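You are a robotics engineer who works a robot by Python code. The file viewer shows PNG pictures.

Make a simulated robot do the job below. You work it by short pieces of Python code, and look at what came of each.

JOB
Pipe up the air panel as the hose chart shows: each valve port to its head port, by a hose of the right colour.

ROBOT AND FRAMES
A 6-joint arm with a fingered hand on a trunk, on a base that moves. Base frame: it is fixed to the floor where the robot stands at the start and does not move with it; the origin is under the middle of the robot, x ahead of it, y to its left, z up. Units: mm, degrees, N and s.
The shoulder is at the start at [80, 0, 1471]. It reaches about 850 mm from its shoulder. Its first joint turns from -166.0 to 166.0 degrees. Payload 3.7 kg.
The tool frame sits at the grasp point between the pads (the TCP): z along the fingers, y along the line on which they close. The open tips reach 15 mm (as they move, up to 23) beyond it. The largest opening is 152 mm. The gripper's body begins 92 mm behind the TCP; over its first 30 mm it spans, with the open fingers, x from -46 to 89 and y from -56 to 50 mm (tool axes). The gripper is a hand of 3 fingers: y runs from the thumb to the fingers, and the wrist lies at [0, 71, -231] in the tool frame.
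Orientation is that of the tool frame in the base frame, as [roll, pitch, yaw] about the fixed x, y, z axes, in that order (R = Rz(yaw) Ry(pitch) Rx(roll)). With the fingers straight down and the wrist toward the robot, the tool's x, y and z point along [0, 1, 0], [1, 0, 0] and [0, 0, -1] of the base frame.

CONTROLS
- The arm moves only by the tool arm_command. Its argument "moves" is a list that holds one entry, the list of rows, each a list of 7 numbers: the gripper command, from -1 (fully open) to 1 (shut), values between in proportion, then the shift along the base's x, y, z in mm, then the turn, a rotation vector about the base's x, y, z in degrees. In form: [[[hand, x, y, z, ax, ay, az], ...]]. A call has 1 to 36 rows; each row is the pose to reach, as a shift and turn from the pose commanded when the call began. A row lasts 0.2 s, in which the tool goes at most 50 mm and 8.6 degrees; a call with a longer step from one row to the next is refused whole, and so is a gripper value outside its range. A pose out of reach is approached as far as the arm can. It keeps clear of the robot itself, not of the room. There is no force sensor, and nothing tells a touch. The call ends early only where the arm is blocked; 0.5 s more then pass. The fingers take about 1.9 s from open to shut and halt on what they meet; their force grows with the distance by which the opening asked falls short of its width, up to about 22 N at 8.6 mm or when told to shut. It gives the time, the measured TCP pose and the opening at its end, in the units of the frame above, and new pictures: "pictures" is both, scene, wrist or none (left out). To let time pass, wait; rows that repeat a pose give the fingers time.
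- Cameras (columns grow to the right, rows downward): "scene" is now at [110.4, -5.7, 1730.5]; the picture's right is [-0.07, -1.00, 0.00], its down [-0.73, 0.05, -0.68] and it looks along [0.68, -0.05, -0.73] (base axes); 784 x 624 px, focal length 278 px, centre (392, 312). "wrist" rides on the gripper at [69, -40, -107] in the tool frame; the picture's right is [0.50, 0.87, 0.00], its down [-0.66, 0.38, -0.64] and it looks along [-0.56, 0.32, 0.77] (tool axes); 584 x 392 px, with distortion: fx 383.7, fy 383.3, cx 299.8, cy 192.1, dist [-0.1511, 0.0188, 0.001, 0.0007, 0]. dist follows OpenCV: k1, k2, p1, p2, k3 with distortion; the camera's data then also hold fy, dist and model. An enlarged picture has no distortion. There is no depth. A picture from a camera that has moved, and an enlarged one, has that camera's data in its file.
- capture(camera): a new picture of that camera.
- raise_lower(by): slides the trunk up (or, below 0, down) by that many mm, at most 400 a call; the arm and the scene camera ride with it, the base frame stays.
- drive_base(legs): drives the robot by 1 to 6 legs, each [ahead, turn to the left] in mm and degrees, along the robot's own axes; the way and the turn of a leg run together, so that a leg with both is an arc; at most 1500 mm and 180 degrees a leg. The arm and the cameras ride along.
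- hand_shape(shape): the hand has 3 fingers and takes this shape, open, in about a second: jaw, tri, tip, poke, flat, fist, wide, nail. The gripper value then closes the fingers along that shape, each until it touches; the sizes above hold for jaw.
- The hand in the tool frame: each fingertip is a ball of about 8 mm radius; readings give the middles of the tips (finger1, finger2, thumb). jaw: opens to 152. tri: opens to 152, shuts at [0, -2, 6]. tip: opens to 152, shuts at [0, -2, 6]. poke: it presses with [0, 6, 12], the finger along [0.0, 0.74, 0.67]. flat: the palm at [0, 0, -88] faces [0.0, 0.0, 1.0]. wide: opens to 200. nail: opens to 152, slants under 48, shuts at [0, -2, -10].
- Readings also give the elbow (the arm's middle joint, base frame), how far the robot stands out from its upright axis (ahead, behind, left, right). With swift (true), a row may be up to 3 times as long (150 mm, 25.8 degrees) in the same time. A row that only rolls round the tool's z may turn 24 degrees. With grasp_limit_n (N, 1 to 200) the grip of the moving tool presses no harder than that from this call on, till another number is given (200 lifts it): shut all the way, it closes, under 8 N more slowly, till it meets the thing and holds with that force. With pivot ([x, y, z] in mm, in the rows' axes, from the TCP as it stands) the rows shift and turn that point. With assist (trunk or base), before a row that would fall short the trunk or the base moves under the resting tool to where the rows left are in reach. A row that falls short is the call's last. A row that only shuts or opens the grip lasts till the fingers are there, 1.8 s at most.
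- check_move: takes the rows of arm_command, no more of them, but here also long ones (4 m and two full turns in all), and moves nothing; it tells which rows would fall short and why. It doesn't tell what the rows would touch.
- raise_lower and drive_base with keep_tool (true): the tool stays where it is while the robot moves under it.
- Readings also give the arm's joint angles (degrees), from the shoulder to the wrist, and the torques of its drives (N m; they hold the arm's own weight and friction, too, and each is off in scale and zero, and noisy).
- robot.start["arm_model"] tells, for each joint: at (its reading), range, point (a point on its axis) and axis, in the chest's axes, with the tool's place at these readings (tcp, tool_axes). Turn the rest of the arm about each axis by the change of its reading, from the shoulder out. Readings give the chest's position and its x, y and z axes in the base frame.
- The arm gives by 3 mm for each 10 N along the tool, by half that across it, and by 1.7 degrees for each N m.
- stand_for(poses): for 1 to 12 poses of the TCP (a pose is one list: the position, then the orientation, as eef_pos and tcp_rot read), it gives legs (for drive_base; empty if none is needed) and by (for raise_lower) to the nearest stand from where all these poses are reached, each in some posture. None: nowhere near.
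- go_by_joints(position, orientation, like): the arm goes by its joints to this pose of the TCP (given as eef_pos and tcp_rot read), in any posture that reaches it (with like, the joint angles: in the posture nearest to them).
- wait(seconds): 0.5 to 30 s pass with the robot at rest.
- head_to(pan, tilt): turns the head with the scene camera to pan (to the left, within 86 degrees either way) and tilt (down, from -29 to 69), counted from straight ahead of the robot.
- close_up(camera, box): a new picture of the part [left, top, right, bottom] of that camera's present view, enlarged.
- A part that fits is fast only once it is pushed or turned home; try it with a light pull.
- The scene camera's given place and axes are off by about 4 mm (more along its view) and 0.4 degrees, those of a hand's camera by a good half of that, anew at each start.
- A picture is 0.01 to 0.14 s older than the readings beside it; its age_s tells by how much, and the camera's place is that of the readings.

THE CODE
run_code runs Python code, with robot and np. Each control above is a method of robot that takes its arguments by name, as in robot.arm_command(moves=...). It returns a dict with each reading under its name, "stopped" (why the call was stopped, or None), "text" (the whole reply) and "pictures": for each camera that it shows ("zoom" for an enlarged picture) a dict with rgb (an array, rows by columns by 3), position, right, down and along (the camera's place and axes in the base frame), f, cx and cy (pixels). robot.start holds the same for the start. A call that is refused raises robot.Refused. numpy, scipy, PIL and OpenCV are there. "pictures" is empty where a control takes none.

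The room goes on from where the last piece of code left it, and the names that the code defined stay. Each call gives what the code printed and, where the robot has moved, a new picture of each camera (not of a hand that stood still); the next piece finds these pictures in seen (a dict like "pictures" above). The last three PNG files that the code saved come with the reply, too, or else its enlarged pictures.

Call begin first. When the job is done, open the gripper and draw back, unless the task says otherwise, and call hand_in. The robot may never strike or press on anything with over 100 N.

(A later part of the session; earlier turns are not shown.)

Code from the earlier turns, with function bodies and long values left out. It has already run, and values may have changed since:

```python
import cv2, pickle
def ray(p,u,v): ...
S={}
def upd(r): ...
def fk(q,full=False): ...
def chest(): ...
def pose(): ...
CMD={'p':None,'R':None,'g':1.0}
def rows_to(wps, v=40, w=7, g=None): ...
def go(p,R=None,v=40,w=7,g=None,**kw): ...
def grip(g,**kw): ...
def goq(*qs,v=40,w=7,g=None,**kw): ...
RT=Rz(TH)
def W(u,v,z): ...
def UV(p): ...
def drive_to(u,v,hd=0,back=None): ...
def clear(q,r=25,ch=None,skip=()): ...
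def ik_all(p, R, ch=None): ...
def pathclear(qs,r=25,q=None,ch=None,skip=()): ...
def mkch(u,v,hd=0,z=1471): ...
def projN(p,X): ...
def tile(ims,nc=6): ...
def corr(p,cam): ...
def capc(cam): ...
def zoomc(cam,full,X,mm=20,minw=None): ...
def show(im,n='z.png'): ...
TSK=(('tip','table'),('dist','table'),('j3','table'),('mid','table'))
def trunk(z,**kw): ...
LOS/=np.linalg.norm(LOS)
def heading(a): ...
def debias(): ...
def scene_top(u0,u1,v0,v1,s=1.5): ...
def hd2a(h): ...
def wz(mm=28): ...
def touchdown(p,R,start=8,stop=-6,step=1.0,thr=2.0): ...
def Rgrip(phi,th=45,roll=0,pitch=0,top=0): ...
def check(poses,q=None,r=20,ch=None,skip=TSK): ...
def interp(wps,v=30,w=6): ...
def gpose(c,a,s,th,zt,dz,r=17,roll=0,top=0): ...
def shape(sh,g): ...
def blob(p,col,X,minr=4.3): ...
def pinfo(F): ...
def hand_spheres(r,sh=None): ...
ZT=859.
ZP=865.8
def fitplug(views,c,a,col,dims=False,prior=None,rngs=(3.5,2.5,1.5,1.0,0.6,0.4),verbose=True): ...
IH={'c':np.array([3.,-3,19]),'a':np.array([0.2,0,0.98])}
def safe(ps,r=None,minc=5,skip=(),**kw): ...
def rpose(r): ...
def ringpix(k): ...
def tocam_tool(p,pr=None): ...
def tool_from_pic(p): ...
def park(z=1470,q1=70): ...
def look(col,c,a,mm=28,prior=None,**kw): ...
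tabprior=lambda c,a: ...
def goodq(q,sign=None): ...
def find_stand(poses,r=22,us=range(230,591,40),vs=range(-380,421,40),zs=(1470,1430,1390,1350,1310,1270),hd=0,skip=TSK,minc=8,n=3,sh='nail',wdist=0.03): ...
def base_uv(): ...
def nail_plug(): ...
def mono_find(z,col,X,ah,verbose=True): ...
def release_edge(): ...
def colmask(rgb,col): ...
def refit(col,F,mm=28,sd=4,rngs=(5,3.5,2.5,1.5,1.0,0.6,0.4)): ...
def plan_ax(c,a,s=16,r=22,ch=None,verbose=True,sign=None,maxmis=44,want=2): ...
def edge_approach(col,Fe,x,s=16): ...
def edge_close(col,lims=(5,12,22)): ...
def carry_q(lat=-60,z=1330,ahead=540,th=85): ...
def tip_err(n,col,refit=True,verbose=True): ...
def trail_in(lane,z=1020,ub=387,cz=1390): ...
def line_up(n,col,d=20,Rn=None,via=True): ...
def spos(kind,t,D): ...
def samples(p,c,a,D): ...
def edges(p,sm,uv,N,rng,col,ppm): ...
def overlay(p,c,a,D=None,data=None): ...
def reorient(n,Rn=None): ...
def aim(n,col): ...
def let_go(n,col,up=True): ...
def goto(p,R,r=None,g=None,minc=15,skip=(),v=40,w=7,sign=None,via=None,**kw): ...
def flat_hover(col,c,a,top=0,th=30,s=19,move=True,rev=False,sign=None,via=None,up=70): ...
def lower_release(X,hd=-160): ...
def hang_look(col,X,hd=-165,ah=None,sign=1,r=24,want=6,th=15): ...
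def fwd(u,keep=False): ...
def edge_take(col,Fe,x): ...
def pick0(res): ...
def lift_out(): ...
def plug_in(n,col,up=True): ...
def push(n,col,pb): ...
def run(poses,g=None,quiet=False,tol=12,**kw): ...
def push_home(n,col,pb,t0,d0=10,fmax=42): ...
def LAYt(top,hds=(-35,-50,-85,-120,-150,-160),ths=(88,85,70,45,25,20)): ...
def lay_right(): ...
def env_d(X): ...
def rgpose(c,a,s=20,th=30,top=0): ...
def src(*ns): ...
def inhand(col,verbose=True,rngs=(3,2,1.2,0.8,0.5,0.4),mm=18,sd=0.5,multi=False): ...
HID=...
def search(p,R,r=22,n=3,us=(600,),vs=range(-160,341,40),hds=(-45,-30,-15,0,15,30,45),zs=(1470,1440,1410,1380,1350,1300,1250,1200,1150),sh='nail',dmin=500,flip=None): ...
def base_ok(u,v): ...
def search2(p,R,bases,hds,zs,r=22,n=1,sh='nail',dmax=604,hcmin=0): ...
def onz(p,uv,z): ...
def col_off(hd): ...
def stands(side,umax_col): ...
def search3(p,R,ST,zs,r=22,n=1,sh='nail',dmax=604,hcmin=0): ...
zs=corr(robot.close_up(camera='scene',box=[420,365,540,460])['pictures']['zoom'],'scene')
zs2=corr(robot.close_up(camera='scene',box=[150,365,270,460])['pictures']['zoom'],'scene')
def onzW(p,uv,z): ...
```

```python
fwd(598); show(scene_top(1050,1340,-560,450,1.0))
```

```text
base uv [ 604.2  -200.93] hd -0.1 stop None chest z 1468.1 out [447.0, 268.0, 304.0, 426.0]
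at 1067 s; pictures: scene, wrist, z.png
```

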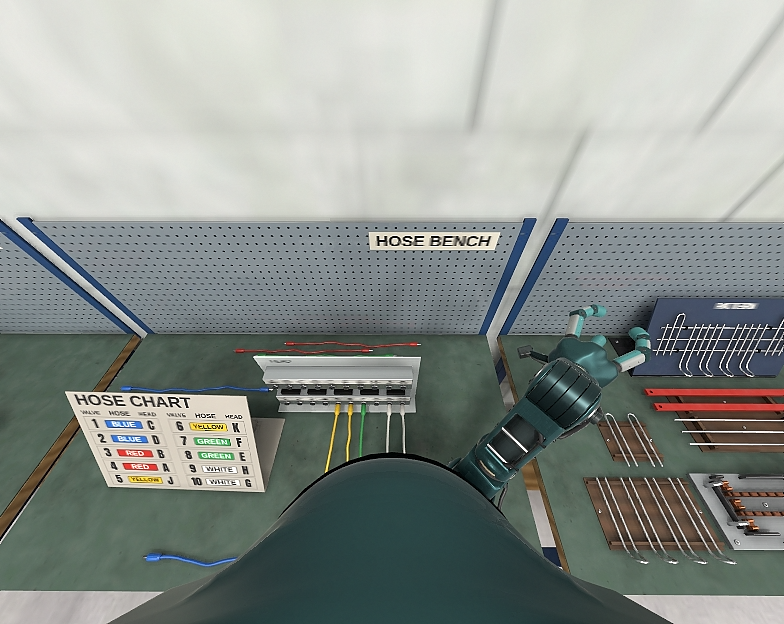

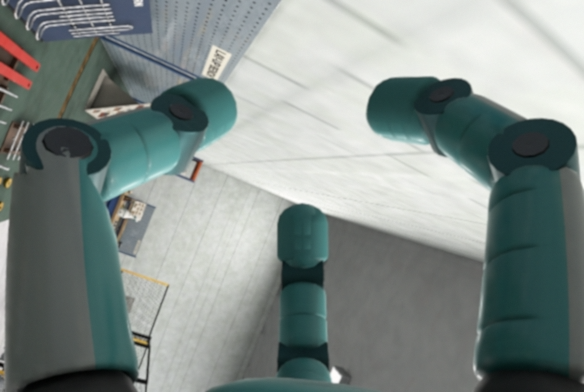

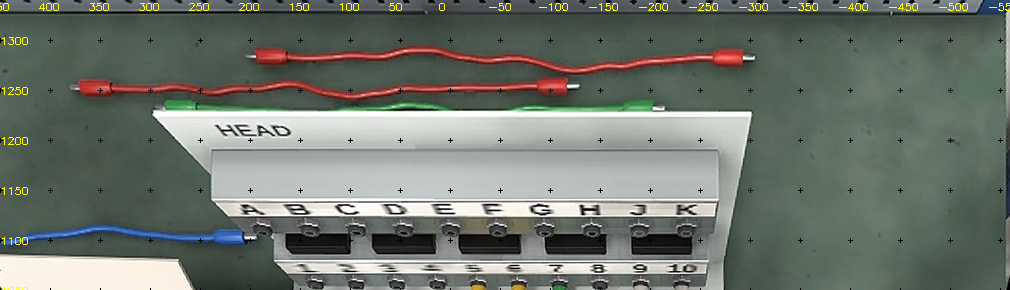

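```python
(u0,v0),h0=base_uv(); c,a=HID['g2R']; X=c-a*11
for th in(30,34,38):
    for h in(65,70,75,80):
        p,R=gpose(X,hd2a(h),0,th,-10,3,top=2); o=search3(p,R,[(u0,v0,h0)],(1300,1275,1250,1225,1200,1175,1150,1125,1100),r=22)
        print(th,h,o)
```

```text
30 65 [(6.8, (np.float64(604.198102562216), np.float64(-200.93168704865295), -0.09999999999999432, 1175), [16, 41, 77, 68, -92, 119], (-9.2, 'fore', 'plate'), 518)]
30 70 [(9.2, (np.float64(604.198102562216), np.float64(-200.93168704865295), -0.09999999999999432, 1300), [16, 41, 49, 70, -87, 91], (-6.8, 'fore', 'plate'), 579)]
30 75 [(7.2, (np.float64(604.198102562216), np.float64(-200.93168704865295), -0.09999999999999432, 1100), [16, 51, 72, 74, -102, 122], (-8.8, 'fore', 'plate'), 531)]
30 80 [(7.4, (np.float64(604.198102562216), np.float64(-200.93168704865295), -0.09999999999999432, 1125), [16, 52, 65, 75, -104, 114], (-8.6, 'fore', 'plate'), 549)]
34 65 [(14.6, (np.float64(604.198102562216), np.float64(-200.93168704865295), -0.09999999999999432, 1175), [17, 40, 76, 72, -90, 117], (-1.4, 'fore', 'plate'), 520)]
34 70 [(16.5, (np.float64(604.198102562216), np.float64(-200.93168704865295), -0.09999999999999432, 1300), [17, 41, 45, 74, -87, 88], (0.5, 'fore', 'plate'), 584)]
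34 75 [(13.6, (np.float64(604.198102562216), np.float64(-200.93168704865295), -0.09999999999999432, 1125), [17, 48, 70, 77, -100, 117], (-2.4, 'fore', 'plate'), 537)]
34 80 [(14.9, (np.float64(604.198102562216), np.float64(-200.93168704865295), -0.09999999999999432, 1150), [17, 50, 61, 77, -102, 108], (-1.1, 'fore', 'plate'), 557)]
38 65 [(21.7, (np.float64(604.198102562216), np.float64(-200.93168704865295), -0.09999999999999432, 1175), [18, 39, 75, 76, -89, 115], (5.7, 'fore', 'plate'), 523)]
38 70 [(23.5, (np.float64(604.198102562216), np.float64(-200.93168704865295), -0.09999999999999432, 1275), [19, 41, 50, 78, -89, 90], (7.5, 'fore', 'plate'), 578)]
38 75 [(20.3, (np.float64(604.198102562216), np.float64(-200.93168704865295), -0.09999999999999432, 1150), [19, 46, 66, 80, -98, 111], (4.3, 'fore', 'plate'), 546)]
38 80 [(21.9, (np.float64(604.198102562216), np.float64(-200.93168704865295), -0.09999999999999432, 1150), [18, 50, 58, 81, -102, 106], (5.9, 'fore', 'plate'), 562)]
at 1067 s; pictures: none, as the robot has not moved
```

```python
shape('nail',0.55)
c,a=HID['g2R']; X=c-a*11
pg,Rg=gpose(X,hd2a(72),0,38,-10,3,top=2); ch=mkch(u0,v0,h0,1250)
ph=pg+W(-25,-120,70)-W(0,0,0)
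qh=[q for q in ik_all(ph,Rg,ch) if q[1]>0 and q[5]<0][0]; print(qh,clear(qh,25,ch,TSK))
print(check(interp([(ph,Rg),(pg+W(-8,-25,25)-W(0,0,0),Rg),(pg,Rg)],v=10),q=qh,r=24,ch=ch))
qm=np.array(S['joint angles'],float); qm[4:]=qh[4:]; 
print(pathclear([qh],25),pathclear([qm,qh],25))
print([clear(qh,25,mkch(u0,v0,h0,z),TSK) for z in(1470,1400,1330,1250)])
```

```text
[  31.49   49.47    0.     52.4    80.67 -105.53   99.16] (39.1, 'cam', 'peg')
{'q': [19, 42, 53, 78, -92, 94], 'margin': 10.3, 'err': 0.0, 'clear': (-5.6, 'j2', 'gusR'), 'jump': 1.4}
(39.9, 'cam', 'peg') (39.9, 'cam', 'peg')
[(39.1, 'cam', 'peg'), (39.1, 'cam', 'peg'), (39.1, 'cam', 'peg'), (39.1, 'cam', 'peg')]
at 1071 s; pictures: scene, wrist
```

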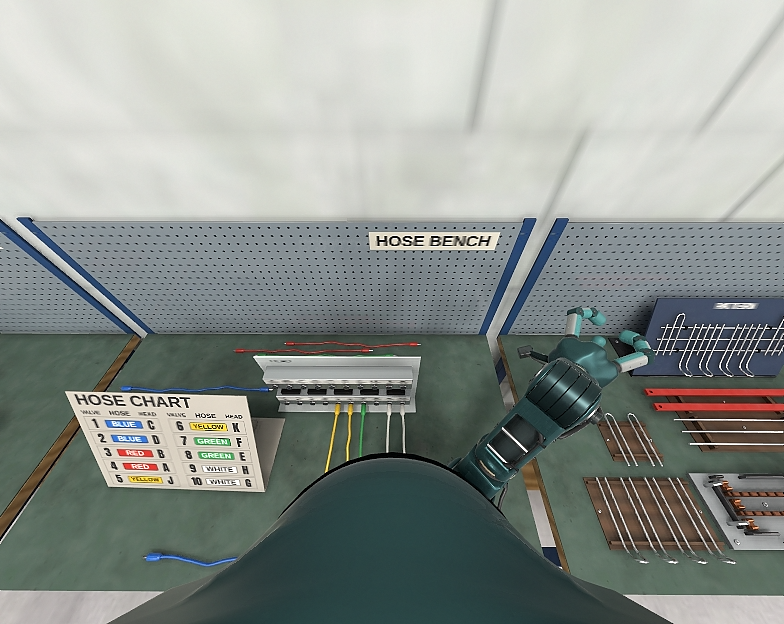

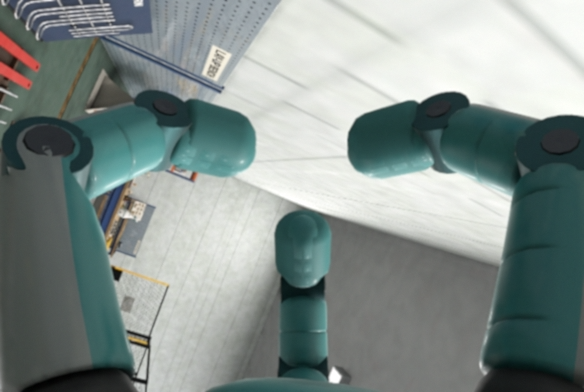

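```python
def dW(du,dv,dz): return RT@np.array([du,dv,dz],float)
goq(qh,quiet=True); debias(); trunk(1250); print(S['chest position'],UV(pose()[0]),S['joint angles'])
for off in([0,-120,70],[0,-60,50],[0,-30,30],[0,-15,20],[0,0,16],[0,0,0]):
    ck=check(rows_to([(pg+dW(*off),Rg)],v=10)[-1:],q=qh,r=24); print(off,ck)
show(zoomc('wrist',capc('wrist'),c,90)['rgb'])
```

```text
[556.7, -306.5, 1250.8] [1209.8  -299.83  938.4 ] [31.5, 49.4, 0.0, 52.8, 80.6, -105.4, 99.2]
[0, -120, 70] {'q': [30, 57, 37, 78, -103, 91], 'margin': 12.3, 'err': 0.0, 'clear': (14.1, 'cam', 'peg'), 'jump': 15.7}
[0, -60, 50] {'q': [25, 48, 51, 79, -98, 98], 'margin': 16.6, 'err': 0.0, 'clear': (14.1, 'cam', 'peg'), 'jump': 7.2}
[0, -30, 30] {'q': [22, 45, 53, 79, -95, 97], 'margin': 19.7, 'err': 0.0, 'clear': (4.0, 'j2', 'gusR'), 'jump': 10.2}
[0, -15, 20] {'q': [20, 43, 54, 78, -94, 97], 'margin': 21.3, 'err': 0.0, 'clear': (10.3, 'j2', 'gusR'), 'jump': 11.9}
[0, 0, 16] {'q': [19, 42, 56, 78, -92, 97], 'margin': 22.8, 'err': 0.0, 'clear': (5.6, 'fore', 'plate'), 'jump': 13.3}
[0, 0, 0] {'q': [19, 42, 52, 78, -91, 94], 'margin': 23.5, 'err': 0.0, 'clear': (5.8, 'fore', 'plate'), 'jump': 14.1}
at 1079 s; pictures: scene, wrist, z.png
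```

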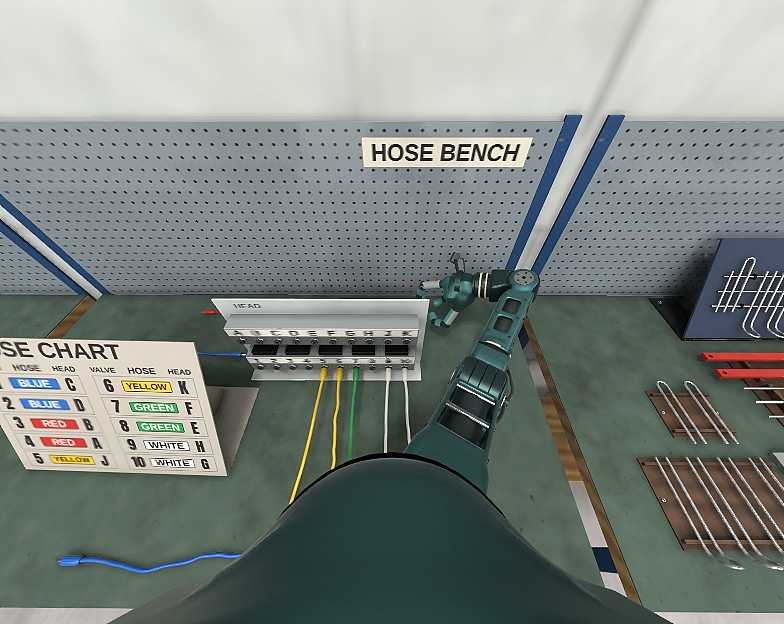

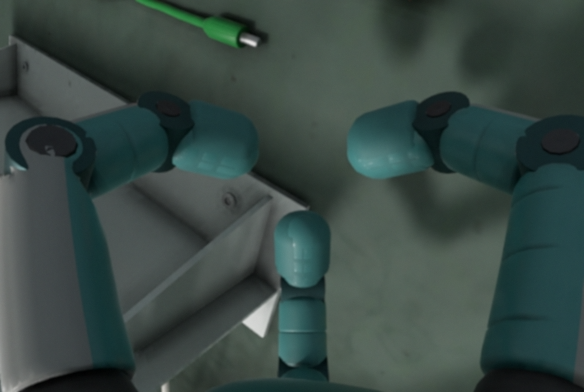

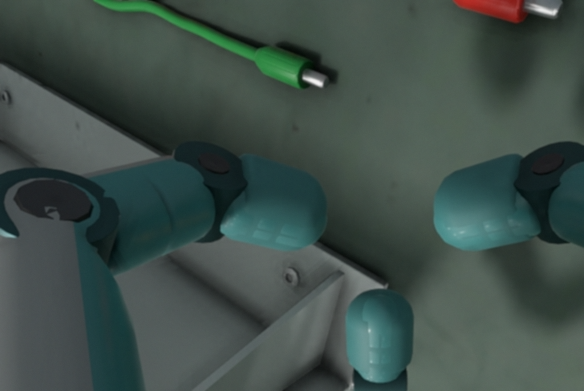

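```python
f=capc('wrist'); im=cv2.resize(f['rgb'],None,fx=2,fy=2)
def drawpl(im,p,pts,s=1,col=(255,0,255)):
    P=np.concatenate([np.linspace(W(*pts[i]),W(*pts[i+1]),8) for i in range(len(pts)-1)]); uv=projN(p,P)*s
    for i in range(len(uv)-1):
        if abs(uv[i]).max()<5000 and abs(uv[i+1]).max()<5000: cv2.line(im,tuple(uv[i].astype(int).tolist()),tuple(uv[i+1].astype(int).tolist()),col,1)
drawpl(im,f,[(1084,-247,866),(1150,-247,866),(1150,-247,910),(1135,-247,910),(1135,-247,960),(1120,-247,960),(1120,-247,1010),(1103,-247,1010),(1103,-247,1070)],2)
drawpl(im,f,[(1156,156,866),(1156,-275,866),(1086,-275,866),(1086,-275,1110)],2,(0,255,255))
Ft,z=look('g',c,a,prior=tabprior,rngs=(8,6,4,2.5,1.5,1.0,0.6,0.4)); print(UV(Ft['c']),heading(Ft['a'])); show(tile([im,overlay(z,Ft['c'],Ft['a'])],2))
f=capc('scene'); zs=corr(robot.close_up(camera='scene',box=[400,240,600,460])['pictures']['zoom'],'scene'); show(zs['rgb'],'arm.png')
```

```text
fit inl 79 / 90 [7, 12, 10, 37, 13, 0] rms 0.08 
[1230.74 -200.71  865.82] -89.92901110965602
at 1079 s; pictures: arm.png
```

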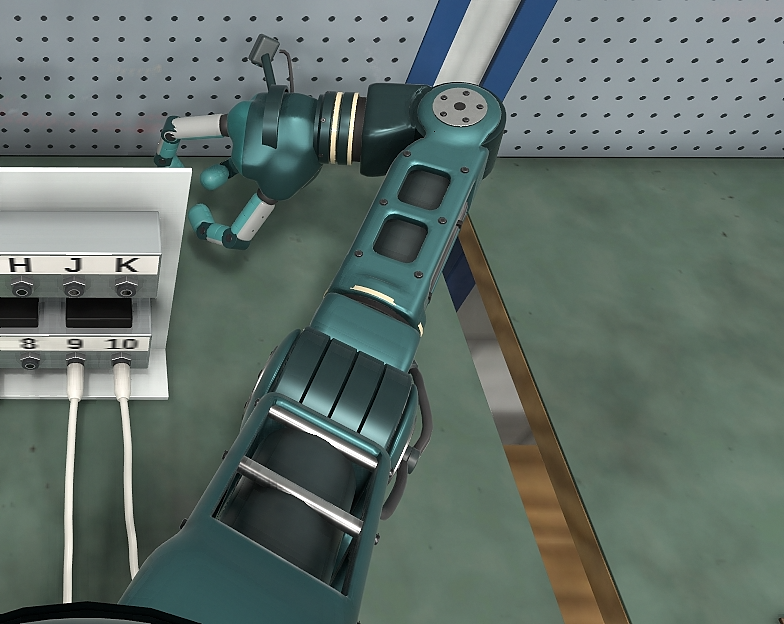

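```python
c,a=Ft['c'],Ft['a']; X=c-a*11
pg,Rg=gpose(X,hd2a(76),0,35,-10,3,top=2)
wps=[(pg+dW(-5,-110,70),Rg),(pg+dW(2,-60,55),Rg),(pg+dW(2,-25,42),Rg),(pg+dW(0,-8,28),Rg)]
ps=rows_to(wps,v=8,w=3); print(check(ps,r=24), check(rows_to(wps+[(pg+dW(0,0,16),Rg),(pg,Rg)],v=8,w=3),r=23))
safe(ps,r=24,minc=-1,quiet=True); debias()
Ft,z=look('g',c,a,prior=tabprior,rngs=(6,4,2.5,1.5,1.0,0.6,0.4)); print(UV(Ft['c']),heading(Ft['a'])); show(overlay(z,Ft['c'],Ft['a']))
```

```text
{'q': [18, 46, 53, 76, -97, 97], 'margin': 9.4, 'err': 0.0, 'clear': (3.2, 'fore', 'plate'), 'jump': 5.4} {'q': [18, 45, 48, 75, -94, 92], 'margin': 9.4, 'err': 0.0, 'clear': (-2.5, 'fore', 'plate'), 'jump': 5.4}
fit inl 73 / 109 [10, 20, 1, 28, 14, 0] rms 0.14 
[1230.64 -202.45  865.81] -89.05708417878095
at 1083 s; pictures: scene, wrist, z.png
```

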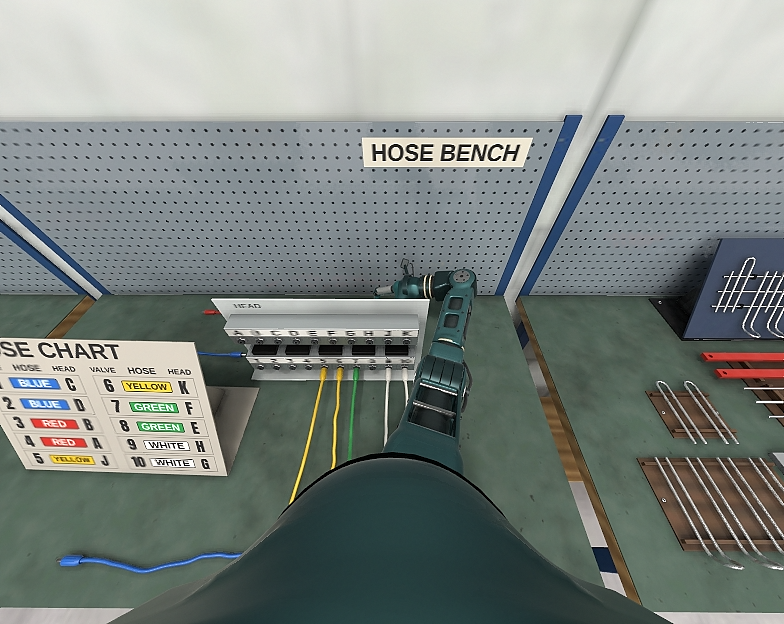

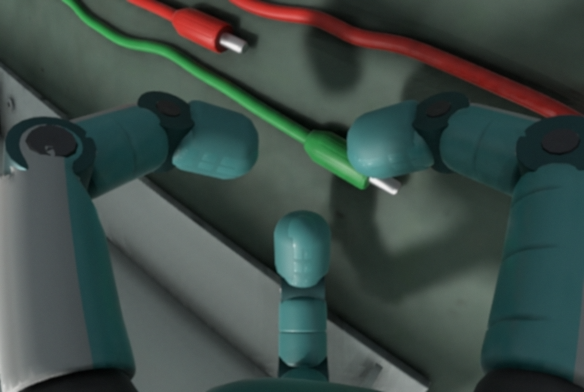

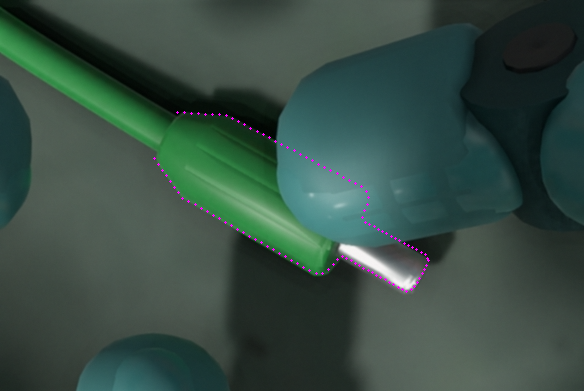

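```python
f=capc('scene'); zs=corr(robot.close_up(camera='scene',box=[360,250,500,420])['pictures']['zoom'],'scene'); show(zs['rgb'],'arm.png')
```

```text
at 1083 s; pictures: arm.png
```

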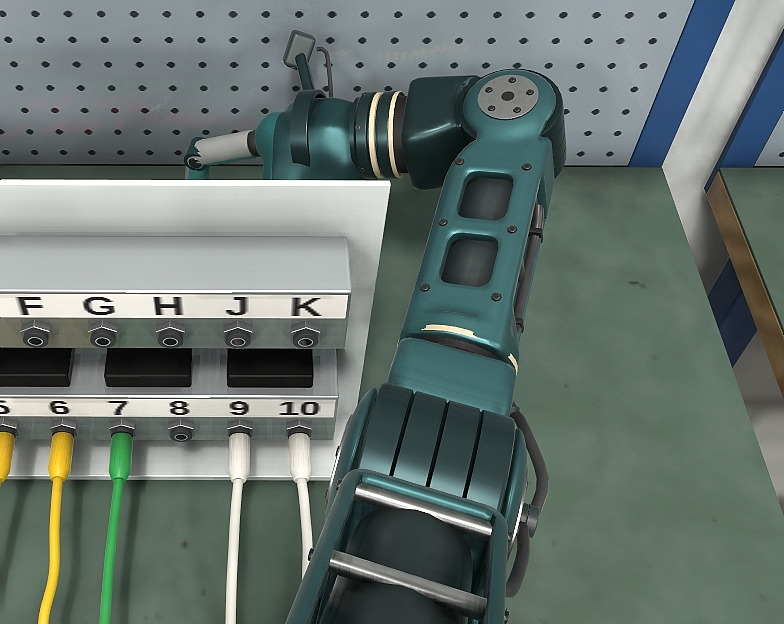

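```python
def clear(q,r=25,ch=None,skip=()):
    c,C=ch or chest(); p,R,pts=fk(np.array(q,float),True); p=C@p+c; R=C@R
    X,rad,nm=hand_spheres(r); X=X@R.T+p
    sh,el,wr=[C@pts[i][0]+c for i in(1,2,4)]; f0=C@pts[3][0]+c; fa=C@pts[3][1]
    A=[sh+(el-sh)*t for t in(0.4,0.6,0.8,1)]+[f0-fa*60,f0-fa*25]+[f0+(wr-f0)*t for t in(0,0.15,0.3,0.45,0.6,0.75,0.9)]
    X=np.r_[X,A]; rad=np.r_[rad,[60]*4,[48,46],[44,42,41,40,40,40,42]]; nm=nm+['upper']*3+['elbow']+['fore']*9
    best=(1e9,'','')
    for k,d in env_d(X).items():
        d=d-rad
        for i,n in enumerate(nm):
            if n in skip or (n,k) in skip: d[i]=1e9
        i=np.argmin(d)
        if d[i]<best[0]: best=(round(float(d[i]),1),nm[i],k)
    return best
def grab_at(p,R,lift=20,g=0.6):
    go(p+[0,0,14],R,v=8,g=g,quiet=True); debias()
    dz=touchdown(p,R,4,-5)
    go(p+[0,0,dz-1.0],R,g=1.0,grasp_limit_n=5,quiet=True); grip(1.0,quiet=True); print('closed',S['grip_width'],S['fingertips'])
    go(p+[0,0,lift],R,v=6,quiet=True); print('held',S['grip_width'],S['fingertips'])
c,a=Ft['c'],Ft['a']; X=c-a*11
pg,Rg=gpose(X,hd2a(77),0,34,-10,3,top=2); print(check(rows_to([(pg+dW(0,0,14),Rg),(pg,Rg)],v=8),r=23))
grab_at(pg,Rg); show(wz(30)['rgb'])
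```

```text
{'q': [18, 46, 47, 74, -95, 91], 'margin': 18.6, 'err': 0.0, 'clear': (8.6, 'fore', 'plate'), 'jump': 1.8}
touch at 1.0 dtq -3.0 meas dz 2.6
closed 11.3 [[14.2, 7.7, -10.4], [-13.8, 7.0, -9.7], [0.4, -10.3, -11.5]]
held 10.5 [[13.5, 6.8, -10.8], [-13.8, 7.0, -9.7], [0.2, -9.0, -10.6]]
at 1090 s; pictures: scene, wrist, z.png
```

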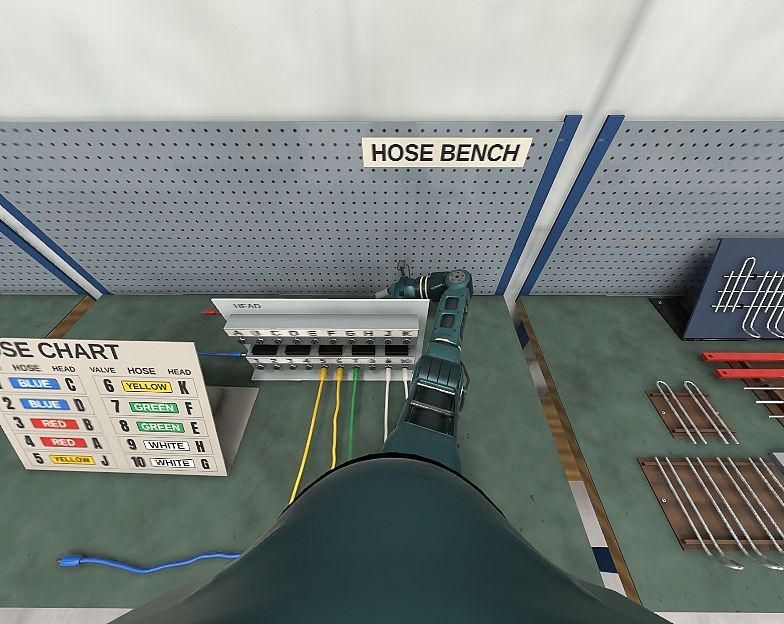

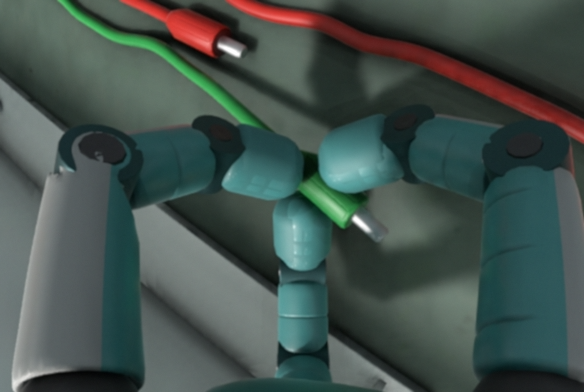

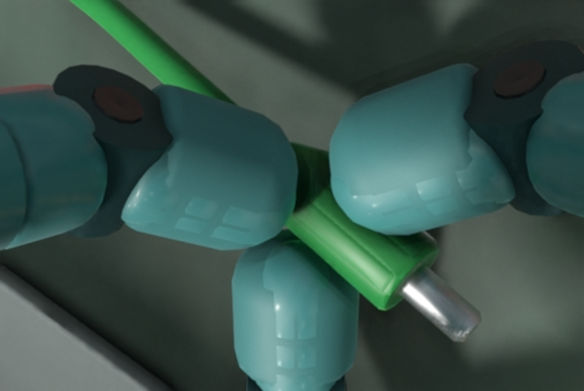

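```python
def rp(u,v,h,z=ZP+22,th=34,top=2): return gpose(W(u,v,z),hd2a(h),0,th,-10,3,top=top)
wps=[rp(1235,-215,77,ZP+40),rp(1238,-260,77,ZP+45),rp(1238,-320,65,ZP+35),rp(1235,-400,45),rp(1210,-480,25),rp(1160,-525,10),rp(1090,-525,0)]
ps=rows_to(wps,v=12,w=3); print(len(ps),check(ps,r=15))
n=len(rows_to(wps[:3],v=12,w=3))
safe(ps[:n],r=15,minc=3,quiet=True); print(S['grip_width'],S['fingertips'])
safe(rows_to(wps[3:],v=14,w=3),r=15,minc=3,quiet=True); print(S['grip_width'],S['fingertips'],S['joint angles'])
```

```text
40 {'q': [54, 20, 99, 57, -69, 130], 'margin': 13.6, 'err': 0.0, 'clear': (1.5, 'cam', 'peg'), 'jump': 3.8}
Traceback (most recent call last):
  File "code157", line 5, in <module>
    safe(ps[:n],r=15,minc=3,quiet=True); print(S['grip_width'],S['fingertips'])
    ~~~~^^^^^^^^^^^^^^^^^^^^^^^^^^^^^^^
  File "code61", line 4, in safe
    if ck['err']>1 or ck['clear'][0]<minc or ck['jump']>25: raise RuntimeError(str(ck))
                                                            ^^^^^^^^^^^^^^^^^^^^^^^^^^^
RuntimeError: {'q': [30, 52, 42, 74, -96, 93], 'margin': 13.6, 'err': 0.0, 'clear': (1.5, 'cam', 'peg'), 'jump': 3.8}
at 1090 s; pictures: none, as the robot has not moved
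```

```python
wps=[rp(1229,-215,75,ZP+42),rp(1229,-260,72,ZP+45),rp(1228,-320,62,ZP+35),rp(1228,-400,45),rp(1205,-480,25),rp(1160,-525,10),rp(1090,-525,0)]
ps=rows_to(wps,v=12,w=3); print(len(ps),check(ps,r=15))
safe(rows_to(wps[:3],v=12,w=3),r=15,minc=3,quiet=True); print(S['grip_width'],S['fingertips'])
safe(rows_to(wps[3:],v=14,w=3),r=15,minc=3,quiet=True); print(S['grip_width'],S['fingertips'],S['joint angles'])
```

```text
40 {'q': [54, 20, 99, 57, -69, 130], 'margin': 15.7, 'err': 0.0, 'clear': (9.9, 'cam', 'peg'), 'jump': 3.7}
10.3 [[13.5, 6.8, -10.8], [-12.9, 7.6, -9.7], [0.2, -9.0, -10.6]]
10.6 [[13.4, 8.9, -11.0], [-14.2, 8.5, -9.5], [0.2, -9.5, -11.6]] [54.5, 20.9, 0.0, 98.1, 57.1, -69.5, 130.3]
at 1098 s; pictures: scene, wrist
```

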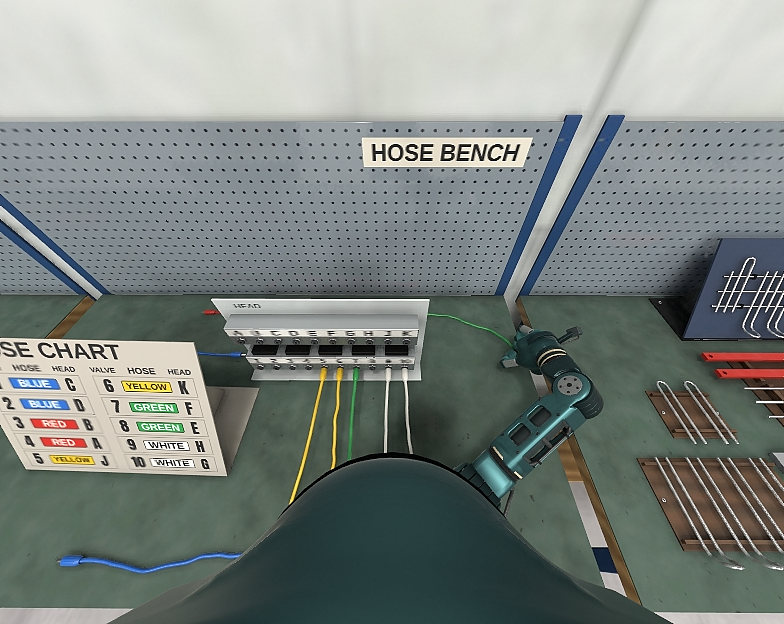

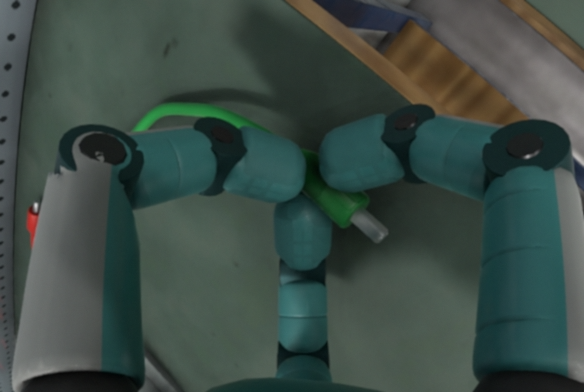

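```python
fwd(404); print(S['grip_width'],UV(pose()[0])); show(scene_top(750,1340,-600,-150,0.9))
```

```text
base uv [ 394.79 -201.14] hd -0.2 stop None chest z 1251.0 out [535.0, 268.0, 304.0, 420.0]
10.0 [ 893.61 -526.43  889.9 ]
at 1102 s; pictures: scene, wrist, z.png
```

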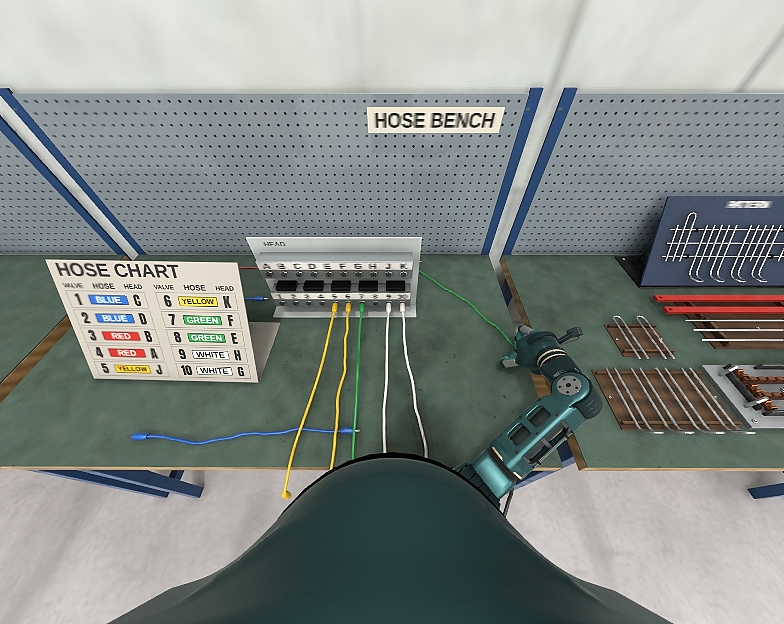

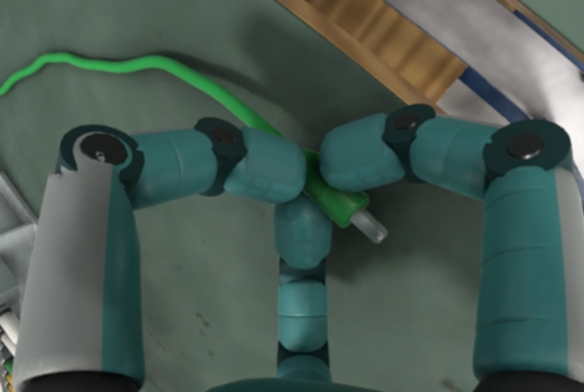

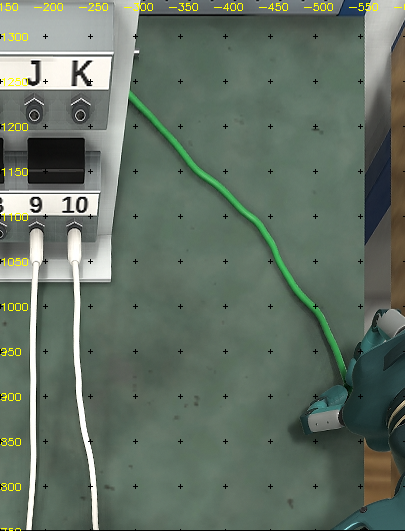

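```python
safe(rows_to([rp(860,-490,0)],v=12),r=15,quiet=True)
fwd(130); print(S['grip_width'],UV(pose()[0]))
wps=[rp(545,-470,5,ZP+10,40),rp(530,-465,10,ZP-15,55),rp(538,-462,12,ZP-50,68)]
print(check(rows_to(wps,v=10,w=4),r=15)); show(scene_top(500,1200,-600,-150,0.8))
```

```text
base uv [ 129.56 -203.46] hd -0.1 stop None chest z 1250.4 out [516.0, 268.0, 304.0, 384.0]
10.0 [ 605.94 -489.05  885.  ]
{'q': [70, 6, 76, 109, -85, 80], 'margin': 29.6, 'err': 0.0, 'clear': (83.4, 'j2', 'table'), 'jump': 6.3}
at 1106 s; pictures: scene, wrist, z.png
```

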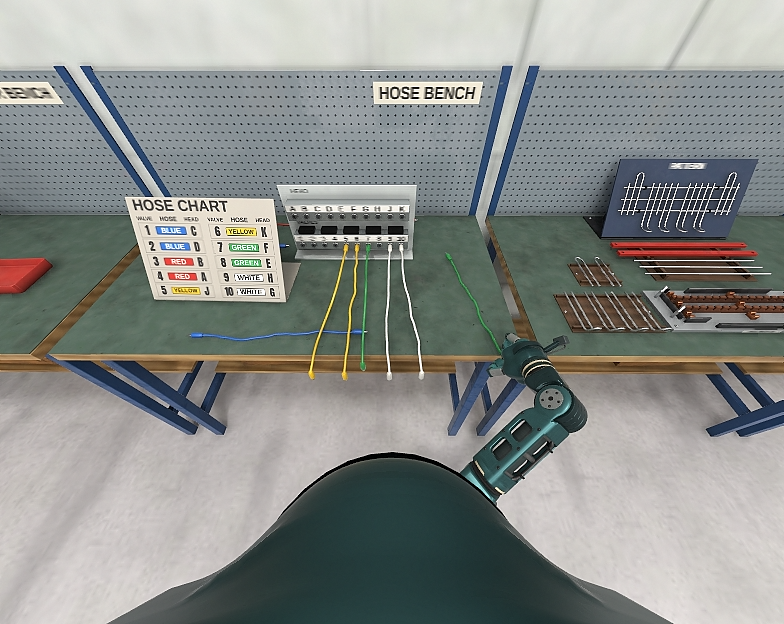

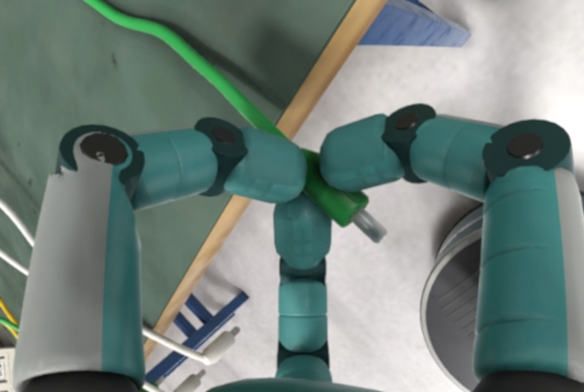

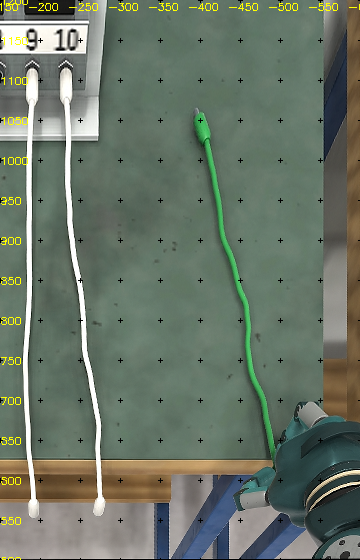

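```python
wps=[rp(535,-490,8,ZP+10,40),rp(520,-492,10,ZP-15,55),rp(530,-490,10,ZP-48,70),rp(542,-488,10,ZP-68,78)]
safe(rows_to(wps,v=10,w=4),r=15,quiet=True); print(S['grip_width'])
grip(0.2,quiet=True); upd(robot.wait(seconds=1))
go(CMD['p']-CMD['R'][:,2]*70+[0,0,10],CMD['R'],v=10,quiet=True); show(capc('wrist')['rgb'])
```

```text
10.0
at 1115 s; pictures: scene, wrist, z.png
```

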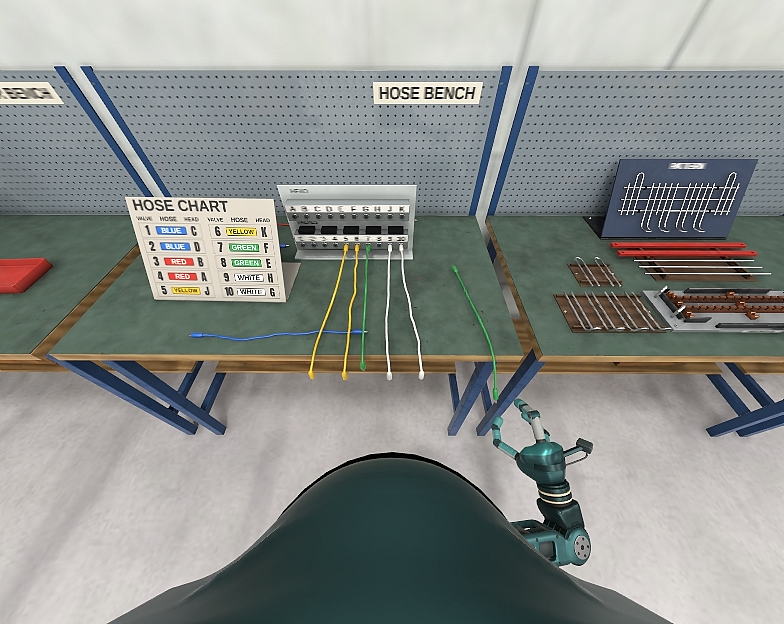

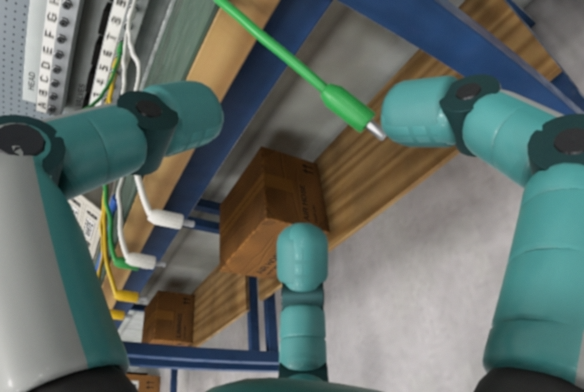

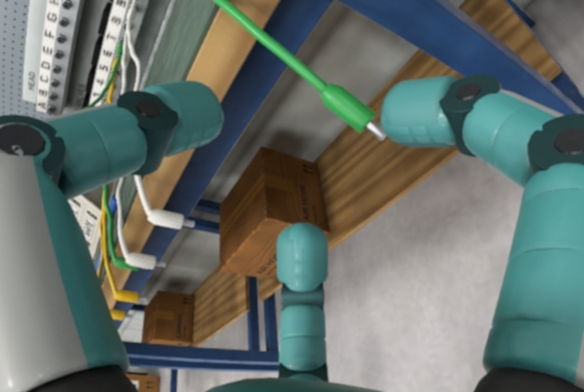

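```python
X=W(535,-488,790); z=zoomc('wrist',capc('wrist'),X,45)
b=blob(z,'g',X); best=None
for pit in(-30,-45):
    a=hd2a(-172)*np.cos(np.radians(pit))+np.array([0,0,np.sin(np.radians(pit))])
    o,r0=ray(z,*b[0])
    for dist in(150,170,190):
        F=fitplug([z],o+r0*dist+a*13.5,a,'g',rngs=(4,2.5,1.5,1.0,0.6,0.4),verbose=False)
        if F and (best is None or F['n']>best['n']): best=F
Fe=best; print(Fe['n'],end=' '); pinfo(Fe); PU=capc('wrist')
zb=zoomc('wrist',PU,W(900,0,300),420)
show(tile([overlay(z,Fe['c'],Fe['a']),zb['rgb']],2))
```

```text
94 plug [ 547.84 -481.67  773.37] heading -170.1 pitch -49.5
at 1115 s; pictures: z.png
```

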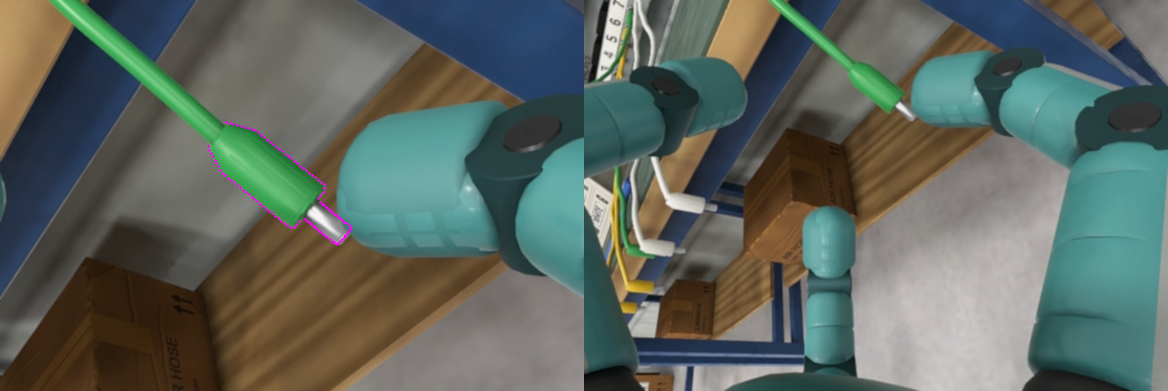

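```python
safe(rows_to([(CMD['p']+dW(-30,0,130),CMD['R'])],v=20),r=40,quiet=True); shape('tri',0.0); trunk(1400)
(u0,v0),h0=base_uv()
for u in(340,370,400):
    print(u); plan_ax(Fe['c'],Fe['a'],r=24,want=6,sign=1,ch=mkch(u,v0,h0,1400))
```

```text
340
cost,dh,el,mis,off,clear [27.5, 5, 75, 26, 0, 11.7] [ 55.  -7.  97.  -6. -56. 167.]
cost,dh,el,mis,off,clear [28.5, 10, 70, 21, 3, 6.6] [ 52.  -6.  96.  -9. -57. 165.]
cost,dh,el,mis,off,clear [29.7, 10, 75, 26, 0, 8.7] [ 56.  -7.  98.  -2. -56. 160.]
370
cost,dh,el,mis,off,clear [25.5, 0, 75, 25, 0, 12.4] [ 59.  -9.  99.  -6. -56. 168.]
cost,dh,el,mis,off,clear [26.2, 5, 70, 21, 3, 6.1] [ 56.  -8.  98. -10. -57. 165.]
cost,dh,el,mis,off,clear [27.5, 5, 75, 26, 0, 11.7] [ 60.  -9.  99.  -2. -56. 160.]
400
cost,dh,el,mis,off,clear [24.4, 0, 70, 20, 3, 5.9] [ 62. -10. 100.  -9. -57. 165.]
cost,dh,el,mis,off,clear [25.5, 0, 75, 25, 0, 12.4] [ 66. -11. 101.  -2. -55. 160.]
cost,dh,el,mis,off,clear [26.2, 5, 70, 21, 3, 6.1] [ 63. -11. 100.  -5. -56. 158.]
at 1122 s; pictures: scene, wrist
```

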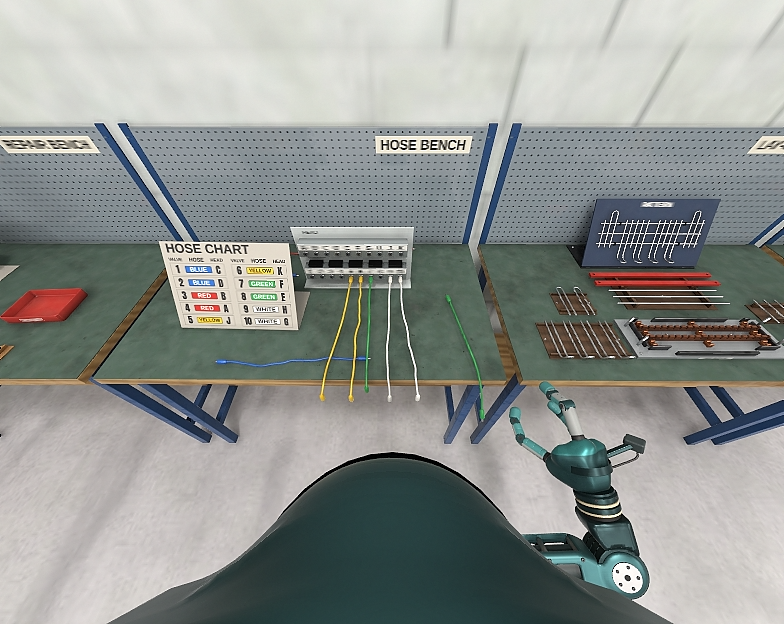

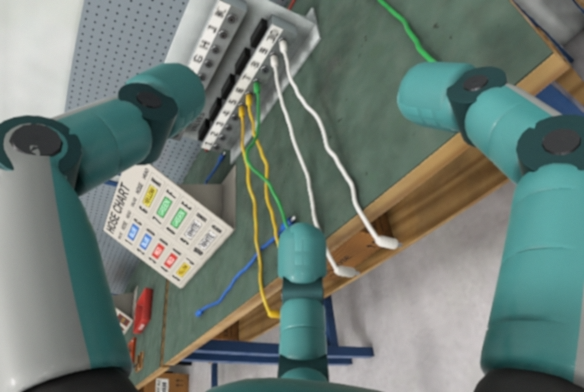

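```python
def edge_hover(X,hd,ub,cz=1400,th=15):
    (u0,v0),h0=base_uv(); R=Rgrip(hd,th); p=X-R@LOS*105+[0,0,90]
    ch=mkch(ub,v0+(ub-u0)*np.tan(np.radians(h0)),h0,cz); q=[q for q in ik_all(p,R,ch) if q[5]<0 and abs(q[0])<100 and q[1]>-18][0]; print(q)
    c=pathclear([q],45); print(c)
    if c[0]<15: raise RuntimeError('clr')
    goq(q,quiet=True); debias(); fwd(ub)
edge_hover(Fe['c']-Fe['a']*12,-166,378)
R=Rgrip(-166,15); X=Fe['c']-Fe['a']*12
safe(rows_to([(X-R@LOS*105,R)],v=15),r=45,minc=2,g=0.0,quiet=True); debias()
Fe,z=refit('g',Fe,mm=40,rngs=(8,5,3.5,2.5,1.5,1.0,0.6,0.4)); Fe,z=refit('g',Fe); res=plan_ax(Fe['c'],Fe['a'],s=16,r=24,want=6,sign=1); show(overlay(z,Fe['c'],Fe['a']))
```

```text
[ 66.6    3.99   0.   123.93   1.2  -93.33 155.09]
(185.0, 'tip', 'table')
base uv [ 363.33 -203.66] hd 0.0 stop None chest z 1399.8 out [268.0, 268.0, 304.0, 427.0]
100 [11, 12, 19, 37, 16, 0] plug [ 542.68 -481.13  772.81] heading -169.6 pitch -49.2
100 [11, 12, 19, 35, 16, 0] plug [ 542.5  -480.38  771.56] heading -169.6 pitch -49.0
cost,dh,el,mis,off,clear [26.0, 0, 75, 26, 0, 14.0] [ 60.  -9.  99.  -6. -56. 167.]
cost,dh,el,mis,off,clear [26.7, 5, 70, 21, 3, 7.4] [ 57.  -8.  98.  -9. -57. 164.]
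cost,dh,el,mis,off,clear [27.0, 10, 70, 22, 0, 5.6] [ 57.  -9.  98.  -6. -56. 158.]
at 1130 s; pictures: scene, wrist, z.png
```

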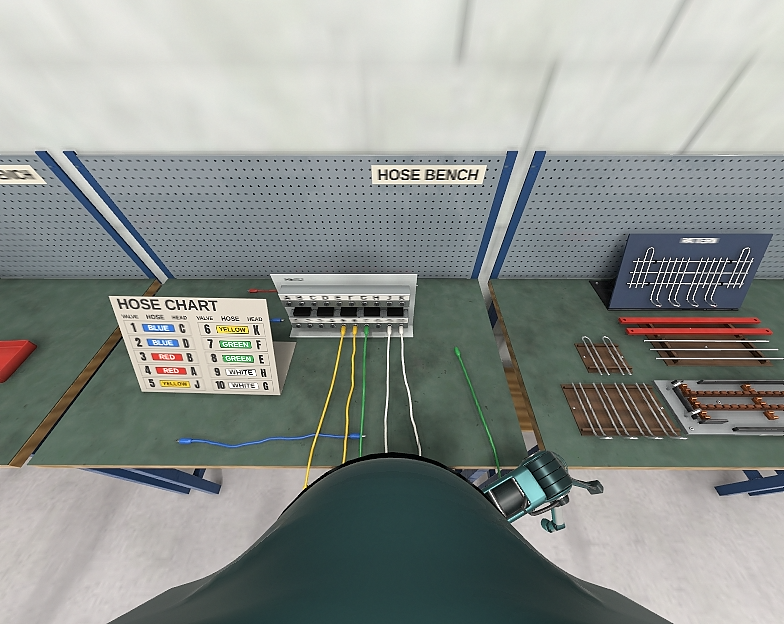

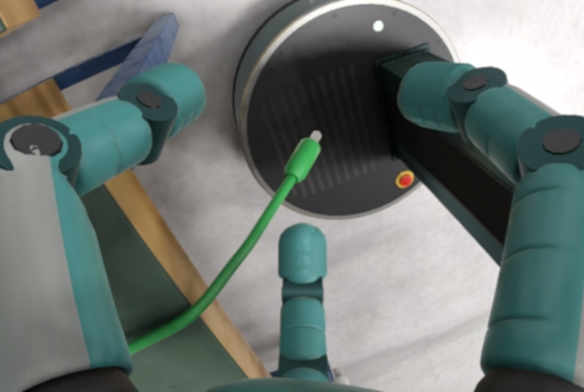

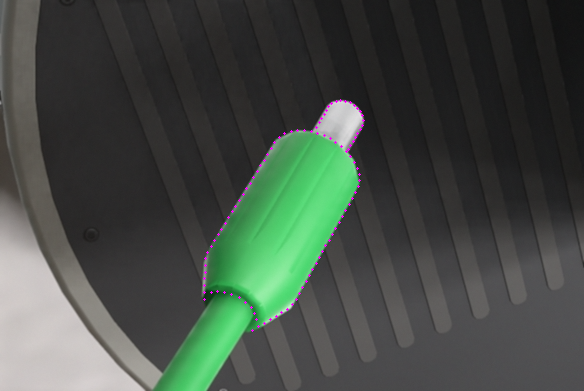

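```python
edge_take('g',Fe,pick0(res))
```

```text
93 [12, 10, 17, 30, 16, 0] plug [ 546.26 -483.14  773.73] heading -169.8 pitch -49.6
F [-1.62  1.05  1.79]
89 [12, 10, 11, 33, 15, 1] plug [ 543.08 -482.45  770.49] heading -169.5 pitch -49.0
residual (tool) [-0.19  0.99  0.72]
[[10.4, 5.5, 6.4], [-11.0, 7.3, 5.6], [-0.3, -14.2, 6.8]] 10.8
[[9.9, 5.8, 5.2], [-10.8, 5.7, 6.0], [0.1, -12.9, 5.1]] 11.8
[[9.4, 5.5, 5.5], [-10.1, 6.9, 4.7], [0.9, -11.0, 4.9]] 11.8
in hand tip [ 0.75  0.92 31.62] a [0.085, 0.069, 0.994] s 14.7 w 11.8 cc [-0.77  0.3 ] 32 [4, 0, 3, 5, 12, 0]
at 1140 s; pictures: scene, wrist, z.png
```

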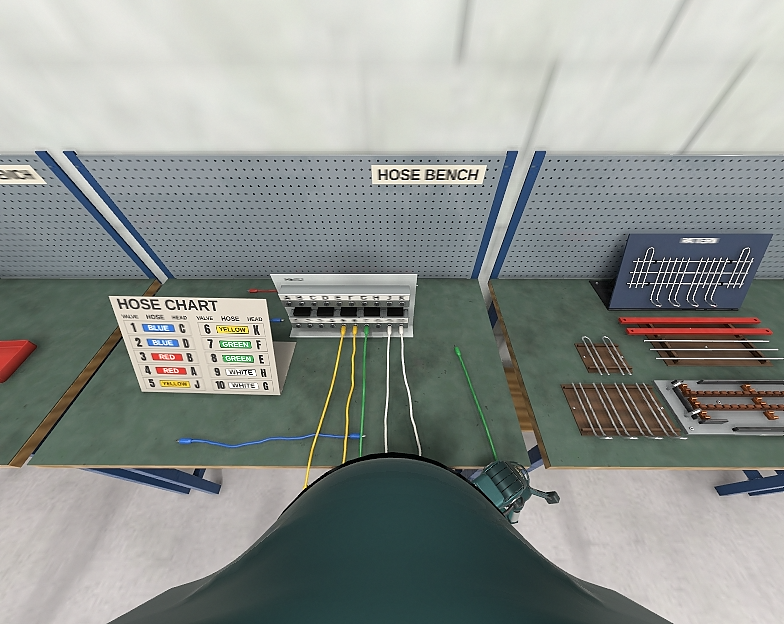

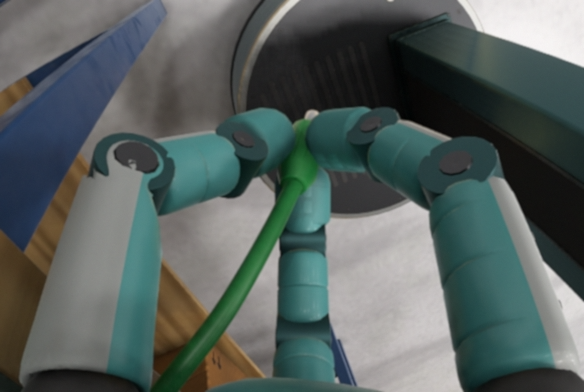

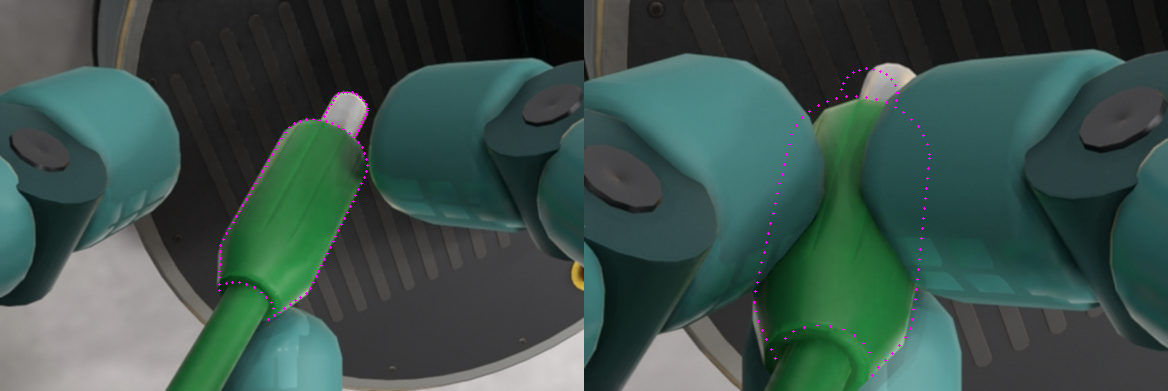

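```python
lift_out(); print(S['grip_width'])
trail_in(-165); print(S['grip_width'])
e,zt=line_up('b8','g'); show(tile([overlay(zt,IH['c'],IH['a']),scene_top(540,1100,-400,200,0.7)],2))
```

```text
base uv [ 286.36 -201.92] hd -0.2 stop None chest z 1470.9 out [268.0, 268.0, 304.0, 376.0]
base uv [   0.12 -203.42] hd 0.4 stop None chest z 1470.4 out [578.0, 268.0, 304.0, 304.0]
12.4
base uv [ 381.09 -193.48] hd 0.5 stop None chest z 1389.4 out [577.0, 268.0, 304.0, 304.0]
12.6
in hand tip [ 0.64  0.24 30.87] a [0.057, 0.025, 0.998] s 14.0 w 12.6 cc [-0.3   0.18] 39 [11, 1, 8, 4, 10, 0]
in hand tip [ 0.23  0.25 31.5 ] a [0.04, 0.034, 0.999] s 14.6 w 11.9 cc [-0.3   0.18] 32 [12, 1, 0, 3, 7, 0]
rings ['b8', 'J'] tip - port [-19.05  -0.24  -0.4 ] heading -1.1 pitch -0.9
at 1176 s; pictures: scene, wrist, z.png
```

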